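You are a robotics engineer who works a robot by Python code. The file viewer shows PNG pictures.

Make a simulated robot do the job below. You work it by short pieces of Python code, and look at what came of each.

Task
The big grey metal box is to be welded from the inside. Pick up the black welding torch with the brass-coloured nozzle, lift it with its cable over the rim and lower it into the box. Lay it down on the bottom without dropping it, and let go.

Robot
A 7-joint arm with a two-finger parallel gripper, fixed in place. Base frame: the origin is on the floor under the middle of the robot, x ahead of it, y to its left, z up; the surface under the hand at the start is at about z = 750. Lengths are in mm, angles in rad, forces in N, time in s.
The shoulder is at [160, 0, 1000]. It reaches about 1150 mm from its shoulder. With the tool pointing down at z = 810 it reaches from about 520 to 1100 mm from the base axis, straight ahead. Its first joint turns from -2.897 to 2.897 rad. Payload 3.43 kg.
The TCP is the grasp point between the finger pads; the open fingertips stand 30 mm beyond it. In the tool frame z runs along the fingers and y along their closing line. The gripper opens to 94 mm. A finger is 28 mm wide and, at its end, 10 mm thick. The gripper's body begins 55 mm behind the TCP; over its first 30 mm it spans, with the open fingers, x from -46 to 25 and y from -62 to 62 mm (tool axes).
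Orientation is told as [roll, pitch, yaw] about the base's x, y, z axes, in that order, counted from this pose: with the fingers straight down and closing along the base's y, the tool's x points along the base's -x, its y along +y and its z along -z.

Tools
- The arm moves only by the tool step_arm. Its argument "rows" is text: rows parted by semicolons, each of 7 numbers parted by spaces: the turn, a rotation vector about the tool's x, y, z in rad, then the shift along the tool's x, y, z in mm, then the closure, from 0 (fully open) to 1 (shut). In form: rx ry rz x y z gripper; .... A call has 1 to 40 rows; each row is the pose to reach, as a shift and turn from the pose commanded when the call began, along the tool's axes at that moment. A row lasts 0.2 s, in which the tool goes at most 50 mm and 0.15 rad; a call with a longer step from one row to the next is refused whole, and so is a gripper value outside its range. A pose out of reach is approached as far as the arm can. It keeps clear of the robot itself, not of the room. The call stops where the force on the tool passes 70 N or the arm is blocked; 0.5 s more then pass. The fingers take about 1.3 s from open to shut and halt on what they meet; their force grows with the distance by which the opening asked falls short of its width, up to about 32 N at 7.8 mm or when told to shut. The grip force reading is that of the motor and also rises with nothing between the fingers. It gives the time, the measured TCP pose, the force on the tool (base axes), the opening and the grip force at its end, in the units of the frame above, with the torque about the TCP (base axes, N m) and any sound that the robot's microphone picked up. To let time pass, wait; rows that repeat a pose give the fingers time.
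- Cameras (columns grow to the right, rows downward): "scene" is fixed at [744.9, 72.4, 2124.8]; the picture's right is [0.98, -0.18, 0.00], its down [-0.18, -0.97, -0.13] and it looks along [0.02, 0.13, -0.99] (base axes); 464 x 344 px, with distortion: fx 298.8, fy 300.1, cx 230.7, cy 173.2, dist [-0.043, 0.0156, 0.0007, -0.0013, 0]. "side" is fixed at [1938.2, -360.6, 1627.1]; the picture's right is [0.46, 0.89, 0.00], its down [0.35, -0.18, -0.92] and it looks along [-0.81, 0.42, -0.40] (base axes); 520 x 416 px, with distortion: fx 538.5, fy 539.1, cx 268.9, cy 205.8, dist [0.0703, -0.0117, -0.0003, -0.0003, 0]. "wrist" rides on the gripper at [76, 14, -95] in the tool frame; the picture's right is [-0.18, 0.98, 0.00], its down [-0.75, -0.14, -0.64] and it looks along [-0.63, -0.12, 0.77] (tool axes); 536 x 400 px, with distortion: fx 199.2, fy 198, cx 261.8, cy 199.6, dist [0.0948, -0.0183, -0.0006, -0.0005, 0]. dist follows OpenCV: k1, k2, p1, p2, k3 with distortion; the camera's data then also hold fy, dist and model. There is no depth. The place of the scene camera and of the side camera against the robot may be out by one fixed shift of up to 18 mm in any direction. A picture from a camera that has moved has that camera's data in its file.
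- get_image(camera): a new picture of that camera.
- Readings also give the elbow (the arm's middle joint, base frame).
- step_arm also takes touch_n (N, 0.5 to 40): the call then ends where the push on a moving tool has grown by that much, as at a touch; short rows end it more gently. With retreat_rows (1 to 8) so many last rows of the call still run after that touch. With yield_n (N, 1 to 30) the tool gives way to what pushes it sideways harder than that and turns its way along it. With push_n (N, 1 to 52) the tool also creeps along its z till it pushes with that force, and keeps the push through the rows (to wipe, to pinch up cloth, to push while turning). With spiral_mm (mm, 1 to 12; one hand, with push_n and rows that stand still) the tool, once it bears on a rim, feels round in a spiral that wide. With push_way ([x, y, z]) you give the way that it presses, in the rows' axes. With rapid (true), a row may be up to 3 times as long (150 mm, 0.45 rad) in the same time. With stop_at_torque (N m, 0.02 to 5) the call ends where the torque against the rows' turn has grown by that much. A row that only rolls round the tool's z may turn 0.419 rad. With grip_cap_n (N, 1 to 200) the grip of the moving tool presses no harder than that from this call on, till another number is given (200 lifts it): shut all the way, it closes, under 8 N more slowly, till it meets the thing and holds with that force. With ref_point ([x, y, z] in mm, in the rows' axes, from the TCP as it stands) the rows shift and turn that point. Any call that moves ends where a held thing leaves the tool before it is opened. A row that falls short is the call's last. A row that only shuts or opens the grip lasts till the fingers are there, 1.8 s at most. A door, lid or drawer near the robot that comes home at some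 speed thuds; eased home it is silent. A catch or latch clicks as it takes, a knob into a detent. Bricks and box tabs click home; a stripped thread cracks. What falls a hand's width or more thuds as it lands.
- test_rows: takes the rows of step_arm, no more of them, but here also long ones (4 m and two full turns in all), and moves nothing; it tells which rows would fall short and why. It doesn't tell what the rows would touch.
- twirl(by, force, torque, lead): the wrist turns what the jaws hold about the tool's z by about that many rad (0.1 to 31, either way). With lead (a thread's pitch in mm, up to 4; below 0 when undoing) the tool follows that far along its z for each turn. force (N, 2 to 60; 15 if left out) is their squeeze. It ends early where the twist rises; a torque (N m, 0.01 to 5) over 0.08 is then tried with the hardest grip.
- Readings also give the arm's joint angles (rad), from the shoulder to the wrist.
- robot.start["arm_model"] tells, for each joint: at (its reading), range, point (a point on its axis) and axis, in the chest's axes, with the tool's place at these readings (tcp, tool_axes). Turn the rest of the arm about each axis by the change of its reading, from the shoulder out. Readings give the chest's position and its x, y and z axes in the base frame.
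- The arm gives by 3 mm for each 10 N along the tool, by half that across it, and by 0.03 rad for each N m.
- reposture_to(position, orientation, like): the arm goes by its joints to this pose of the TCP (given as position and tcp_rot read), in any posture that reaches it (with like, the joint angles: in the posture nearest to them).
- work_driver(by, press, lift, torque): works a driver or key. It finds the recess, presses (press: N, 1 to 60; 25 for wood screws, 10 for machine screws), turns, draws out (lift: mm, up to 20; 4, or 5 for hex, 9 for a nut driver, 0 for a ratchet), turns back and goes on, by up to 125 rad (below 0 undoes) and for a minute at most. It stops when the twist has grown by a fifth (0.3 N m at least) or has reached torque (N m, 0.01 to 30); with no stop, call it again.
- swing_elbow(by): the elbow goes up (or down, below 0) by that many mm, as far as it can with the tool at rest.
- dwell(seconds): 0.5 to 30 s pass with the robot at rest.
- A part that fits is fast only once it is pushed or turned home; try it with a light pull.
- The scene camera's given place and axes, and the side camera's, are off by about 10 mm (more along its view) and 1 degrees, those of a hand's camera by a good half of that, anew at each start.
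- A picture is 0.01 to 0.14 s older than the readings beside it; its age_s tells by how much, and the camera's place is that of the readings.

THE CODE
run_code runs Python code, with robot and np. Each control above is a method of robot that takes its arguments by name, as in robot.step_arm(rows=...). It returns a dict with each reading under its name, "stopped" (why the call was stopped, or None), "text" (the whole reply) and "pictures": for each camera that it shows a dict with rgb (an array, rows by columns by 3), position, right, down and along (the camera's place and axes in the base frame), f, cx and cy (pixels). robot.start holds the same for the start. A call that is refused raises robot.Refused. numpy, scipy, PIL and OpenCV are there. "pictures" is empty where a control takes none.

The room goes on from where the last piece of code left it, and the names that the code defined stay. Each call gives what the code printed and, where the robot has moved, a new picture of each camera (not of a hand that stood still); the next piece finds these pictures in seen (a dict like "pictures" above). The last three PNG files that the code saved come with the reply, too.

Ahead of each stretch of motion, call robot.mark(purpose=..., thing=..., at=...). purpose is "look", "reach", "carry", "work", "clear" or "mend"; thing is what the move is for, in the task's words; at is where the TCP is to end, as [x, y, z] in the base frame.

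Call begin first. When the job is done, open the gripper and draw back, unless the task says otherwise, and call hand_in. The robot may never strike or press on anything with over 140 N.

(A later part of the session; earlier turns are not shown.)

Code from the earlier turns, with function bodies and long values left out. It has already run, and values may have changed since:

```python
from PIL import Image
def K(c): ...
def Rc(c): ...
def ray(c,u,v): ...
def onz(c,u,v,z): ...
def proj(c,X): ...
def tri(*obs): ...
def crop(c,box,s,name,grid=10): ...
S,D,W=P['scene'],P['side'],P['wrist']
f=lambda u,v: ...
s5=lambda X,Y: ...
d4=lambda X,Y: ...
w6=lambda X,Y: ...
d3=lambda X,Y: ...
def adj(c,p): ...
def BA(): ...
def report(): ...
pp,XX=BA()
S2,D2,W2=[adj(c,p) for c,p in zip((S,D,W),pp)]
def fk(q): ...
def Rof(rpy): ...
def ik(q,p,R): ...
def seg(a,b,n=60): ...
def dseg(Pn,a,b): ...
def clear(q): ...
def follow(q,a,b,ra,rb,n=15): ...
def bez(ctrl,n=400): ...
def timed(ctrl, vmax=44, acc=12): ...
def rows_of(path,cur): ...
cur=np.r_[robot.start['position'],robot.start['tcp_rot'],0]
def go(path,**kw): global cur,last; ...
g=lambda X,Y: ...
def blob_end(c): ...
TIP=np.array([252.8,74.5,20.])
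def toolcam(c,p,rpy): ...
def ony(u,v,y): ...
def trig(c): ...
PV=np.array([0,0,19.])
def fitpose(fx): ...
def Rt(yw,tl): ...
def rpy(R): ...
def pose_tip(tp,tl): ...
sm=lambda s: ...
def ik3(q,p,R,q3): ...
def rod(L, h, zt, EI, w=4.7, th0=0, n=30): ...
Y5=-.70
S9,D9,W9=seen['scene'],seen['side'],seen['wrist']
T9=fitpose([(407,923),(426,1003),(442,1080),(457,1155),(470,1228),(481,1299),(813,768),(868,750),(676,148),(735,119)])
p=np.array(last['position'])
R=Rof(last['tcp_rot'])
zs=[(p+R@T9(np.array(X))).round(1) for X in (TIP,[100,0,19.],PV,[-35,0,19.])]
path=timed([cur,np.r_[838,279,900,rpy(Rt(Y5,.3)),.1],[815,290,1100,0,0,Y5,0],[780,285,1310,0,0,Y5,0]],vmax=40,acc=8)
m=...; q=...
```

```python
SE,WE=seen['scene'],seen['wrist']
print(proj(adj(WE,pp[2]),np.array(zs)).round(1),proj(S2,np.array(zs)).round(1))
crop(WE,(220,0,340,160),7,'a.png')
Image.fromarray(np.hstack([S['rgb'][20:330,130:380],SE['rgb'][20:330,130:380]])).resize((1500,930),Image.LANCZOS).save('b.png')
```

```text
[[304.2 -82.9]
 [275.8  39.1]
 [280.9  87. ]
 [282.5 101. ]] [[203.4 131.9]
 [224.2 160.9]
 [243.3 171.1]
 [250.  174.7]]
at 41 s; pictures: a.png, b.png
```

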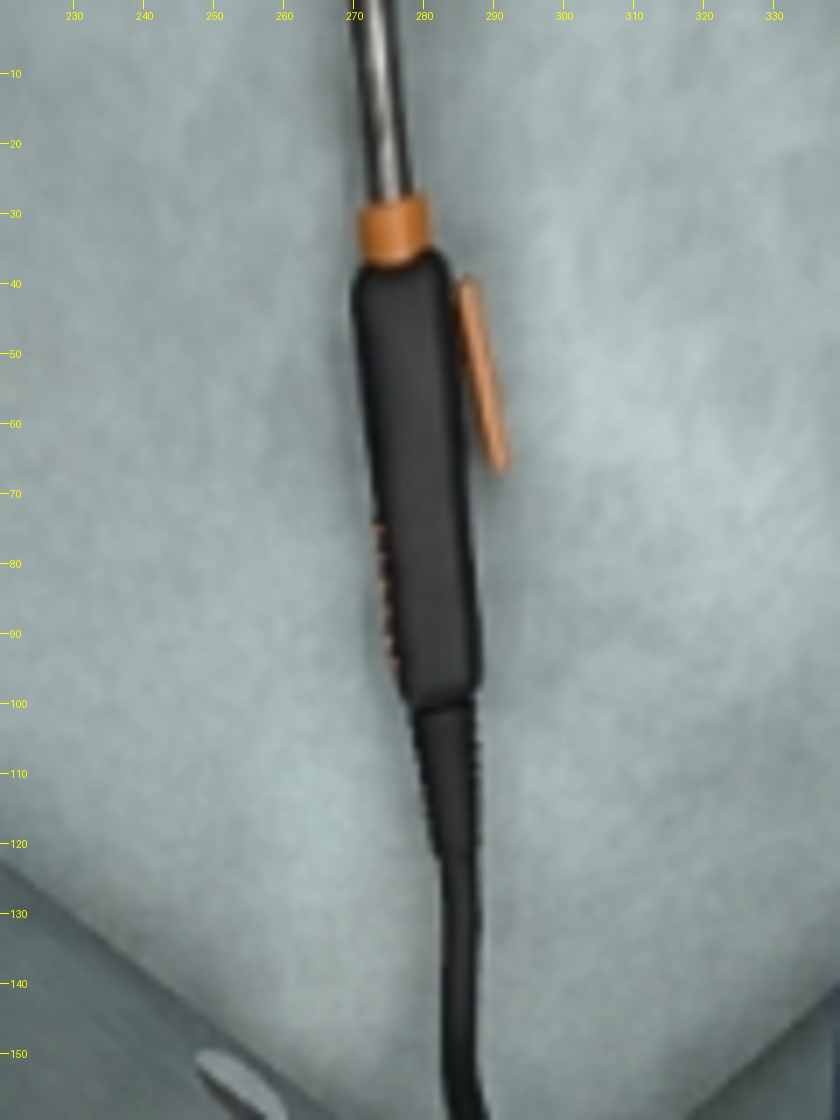

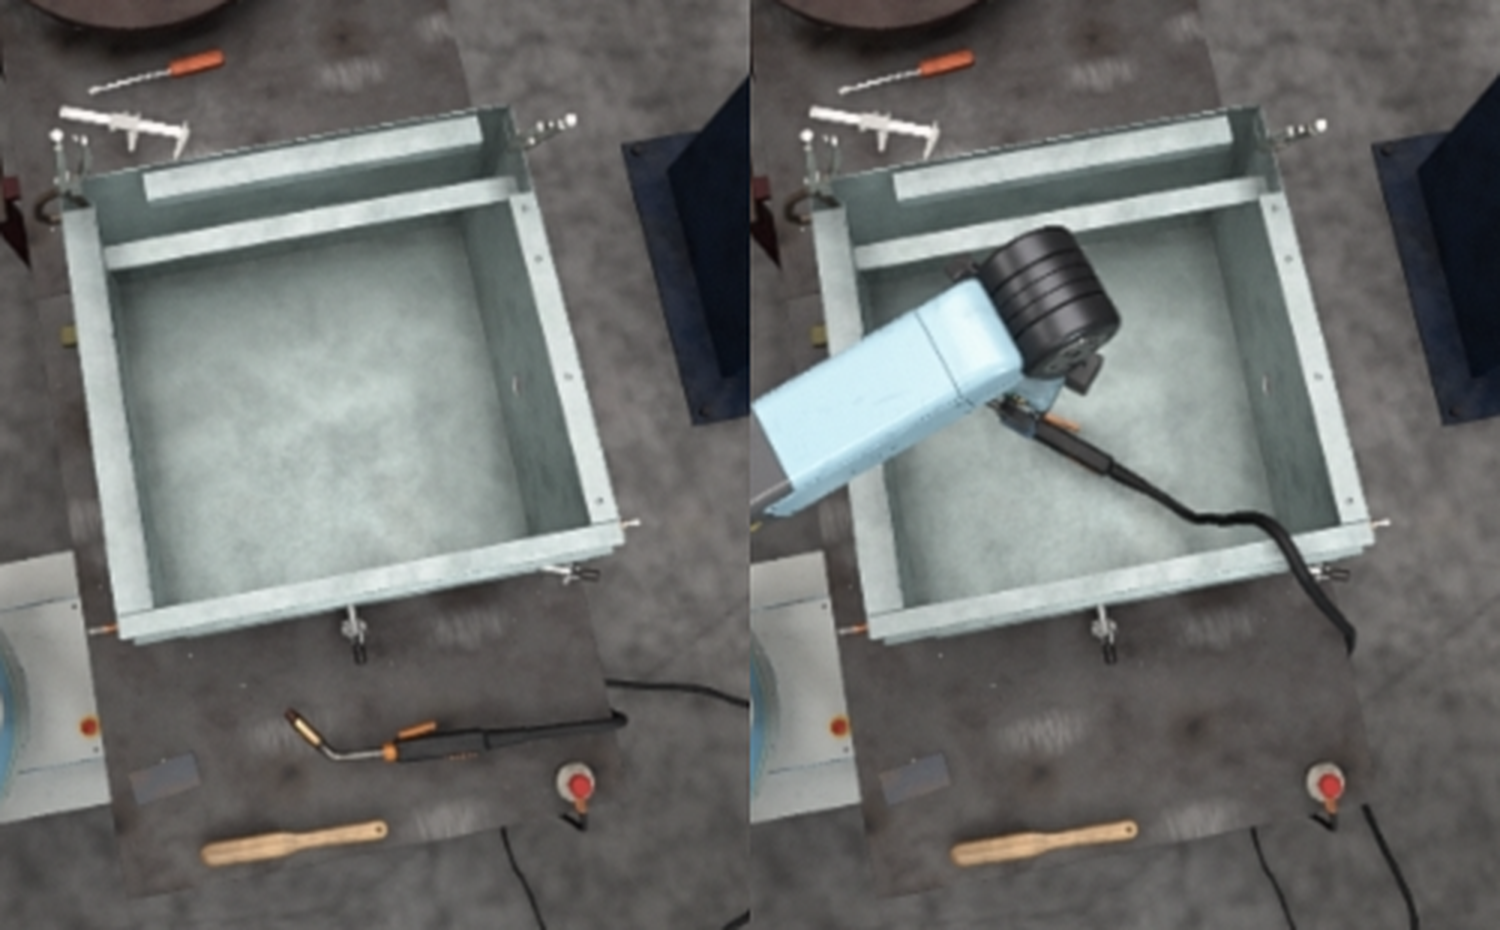

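Request:
hand_in()

```text
Handed in.
```

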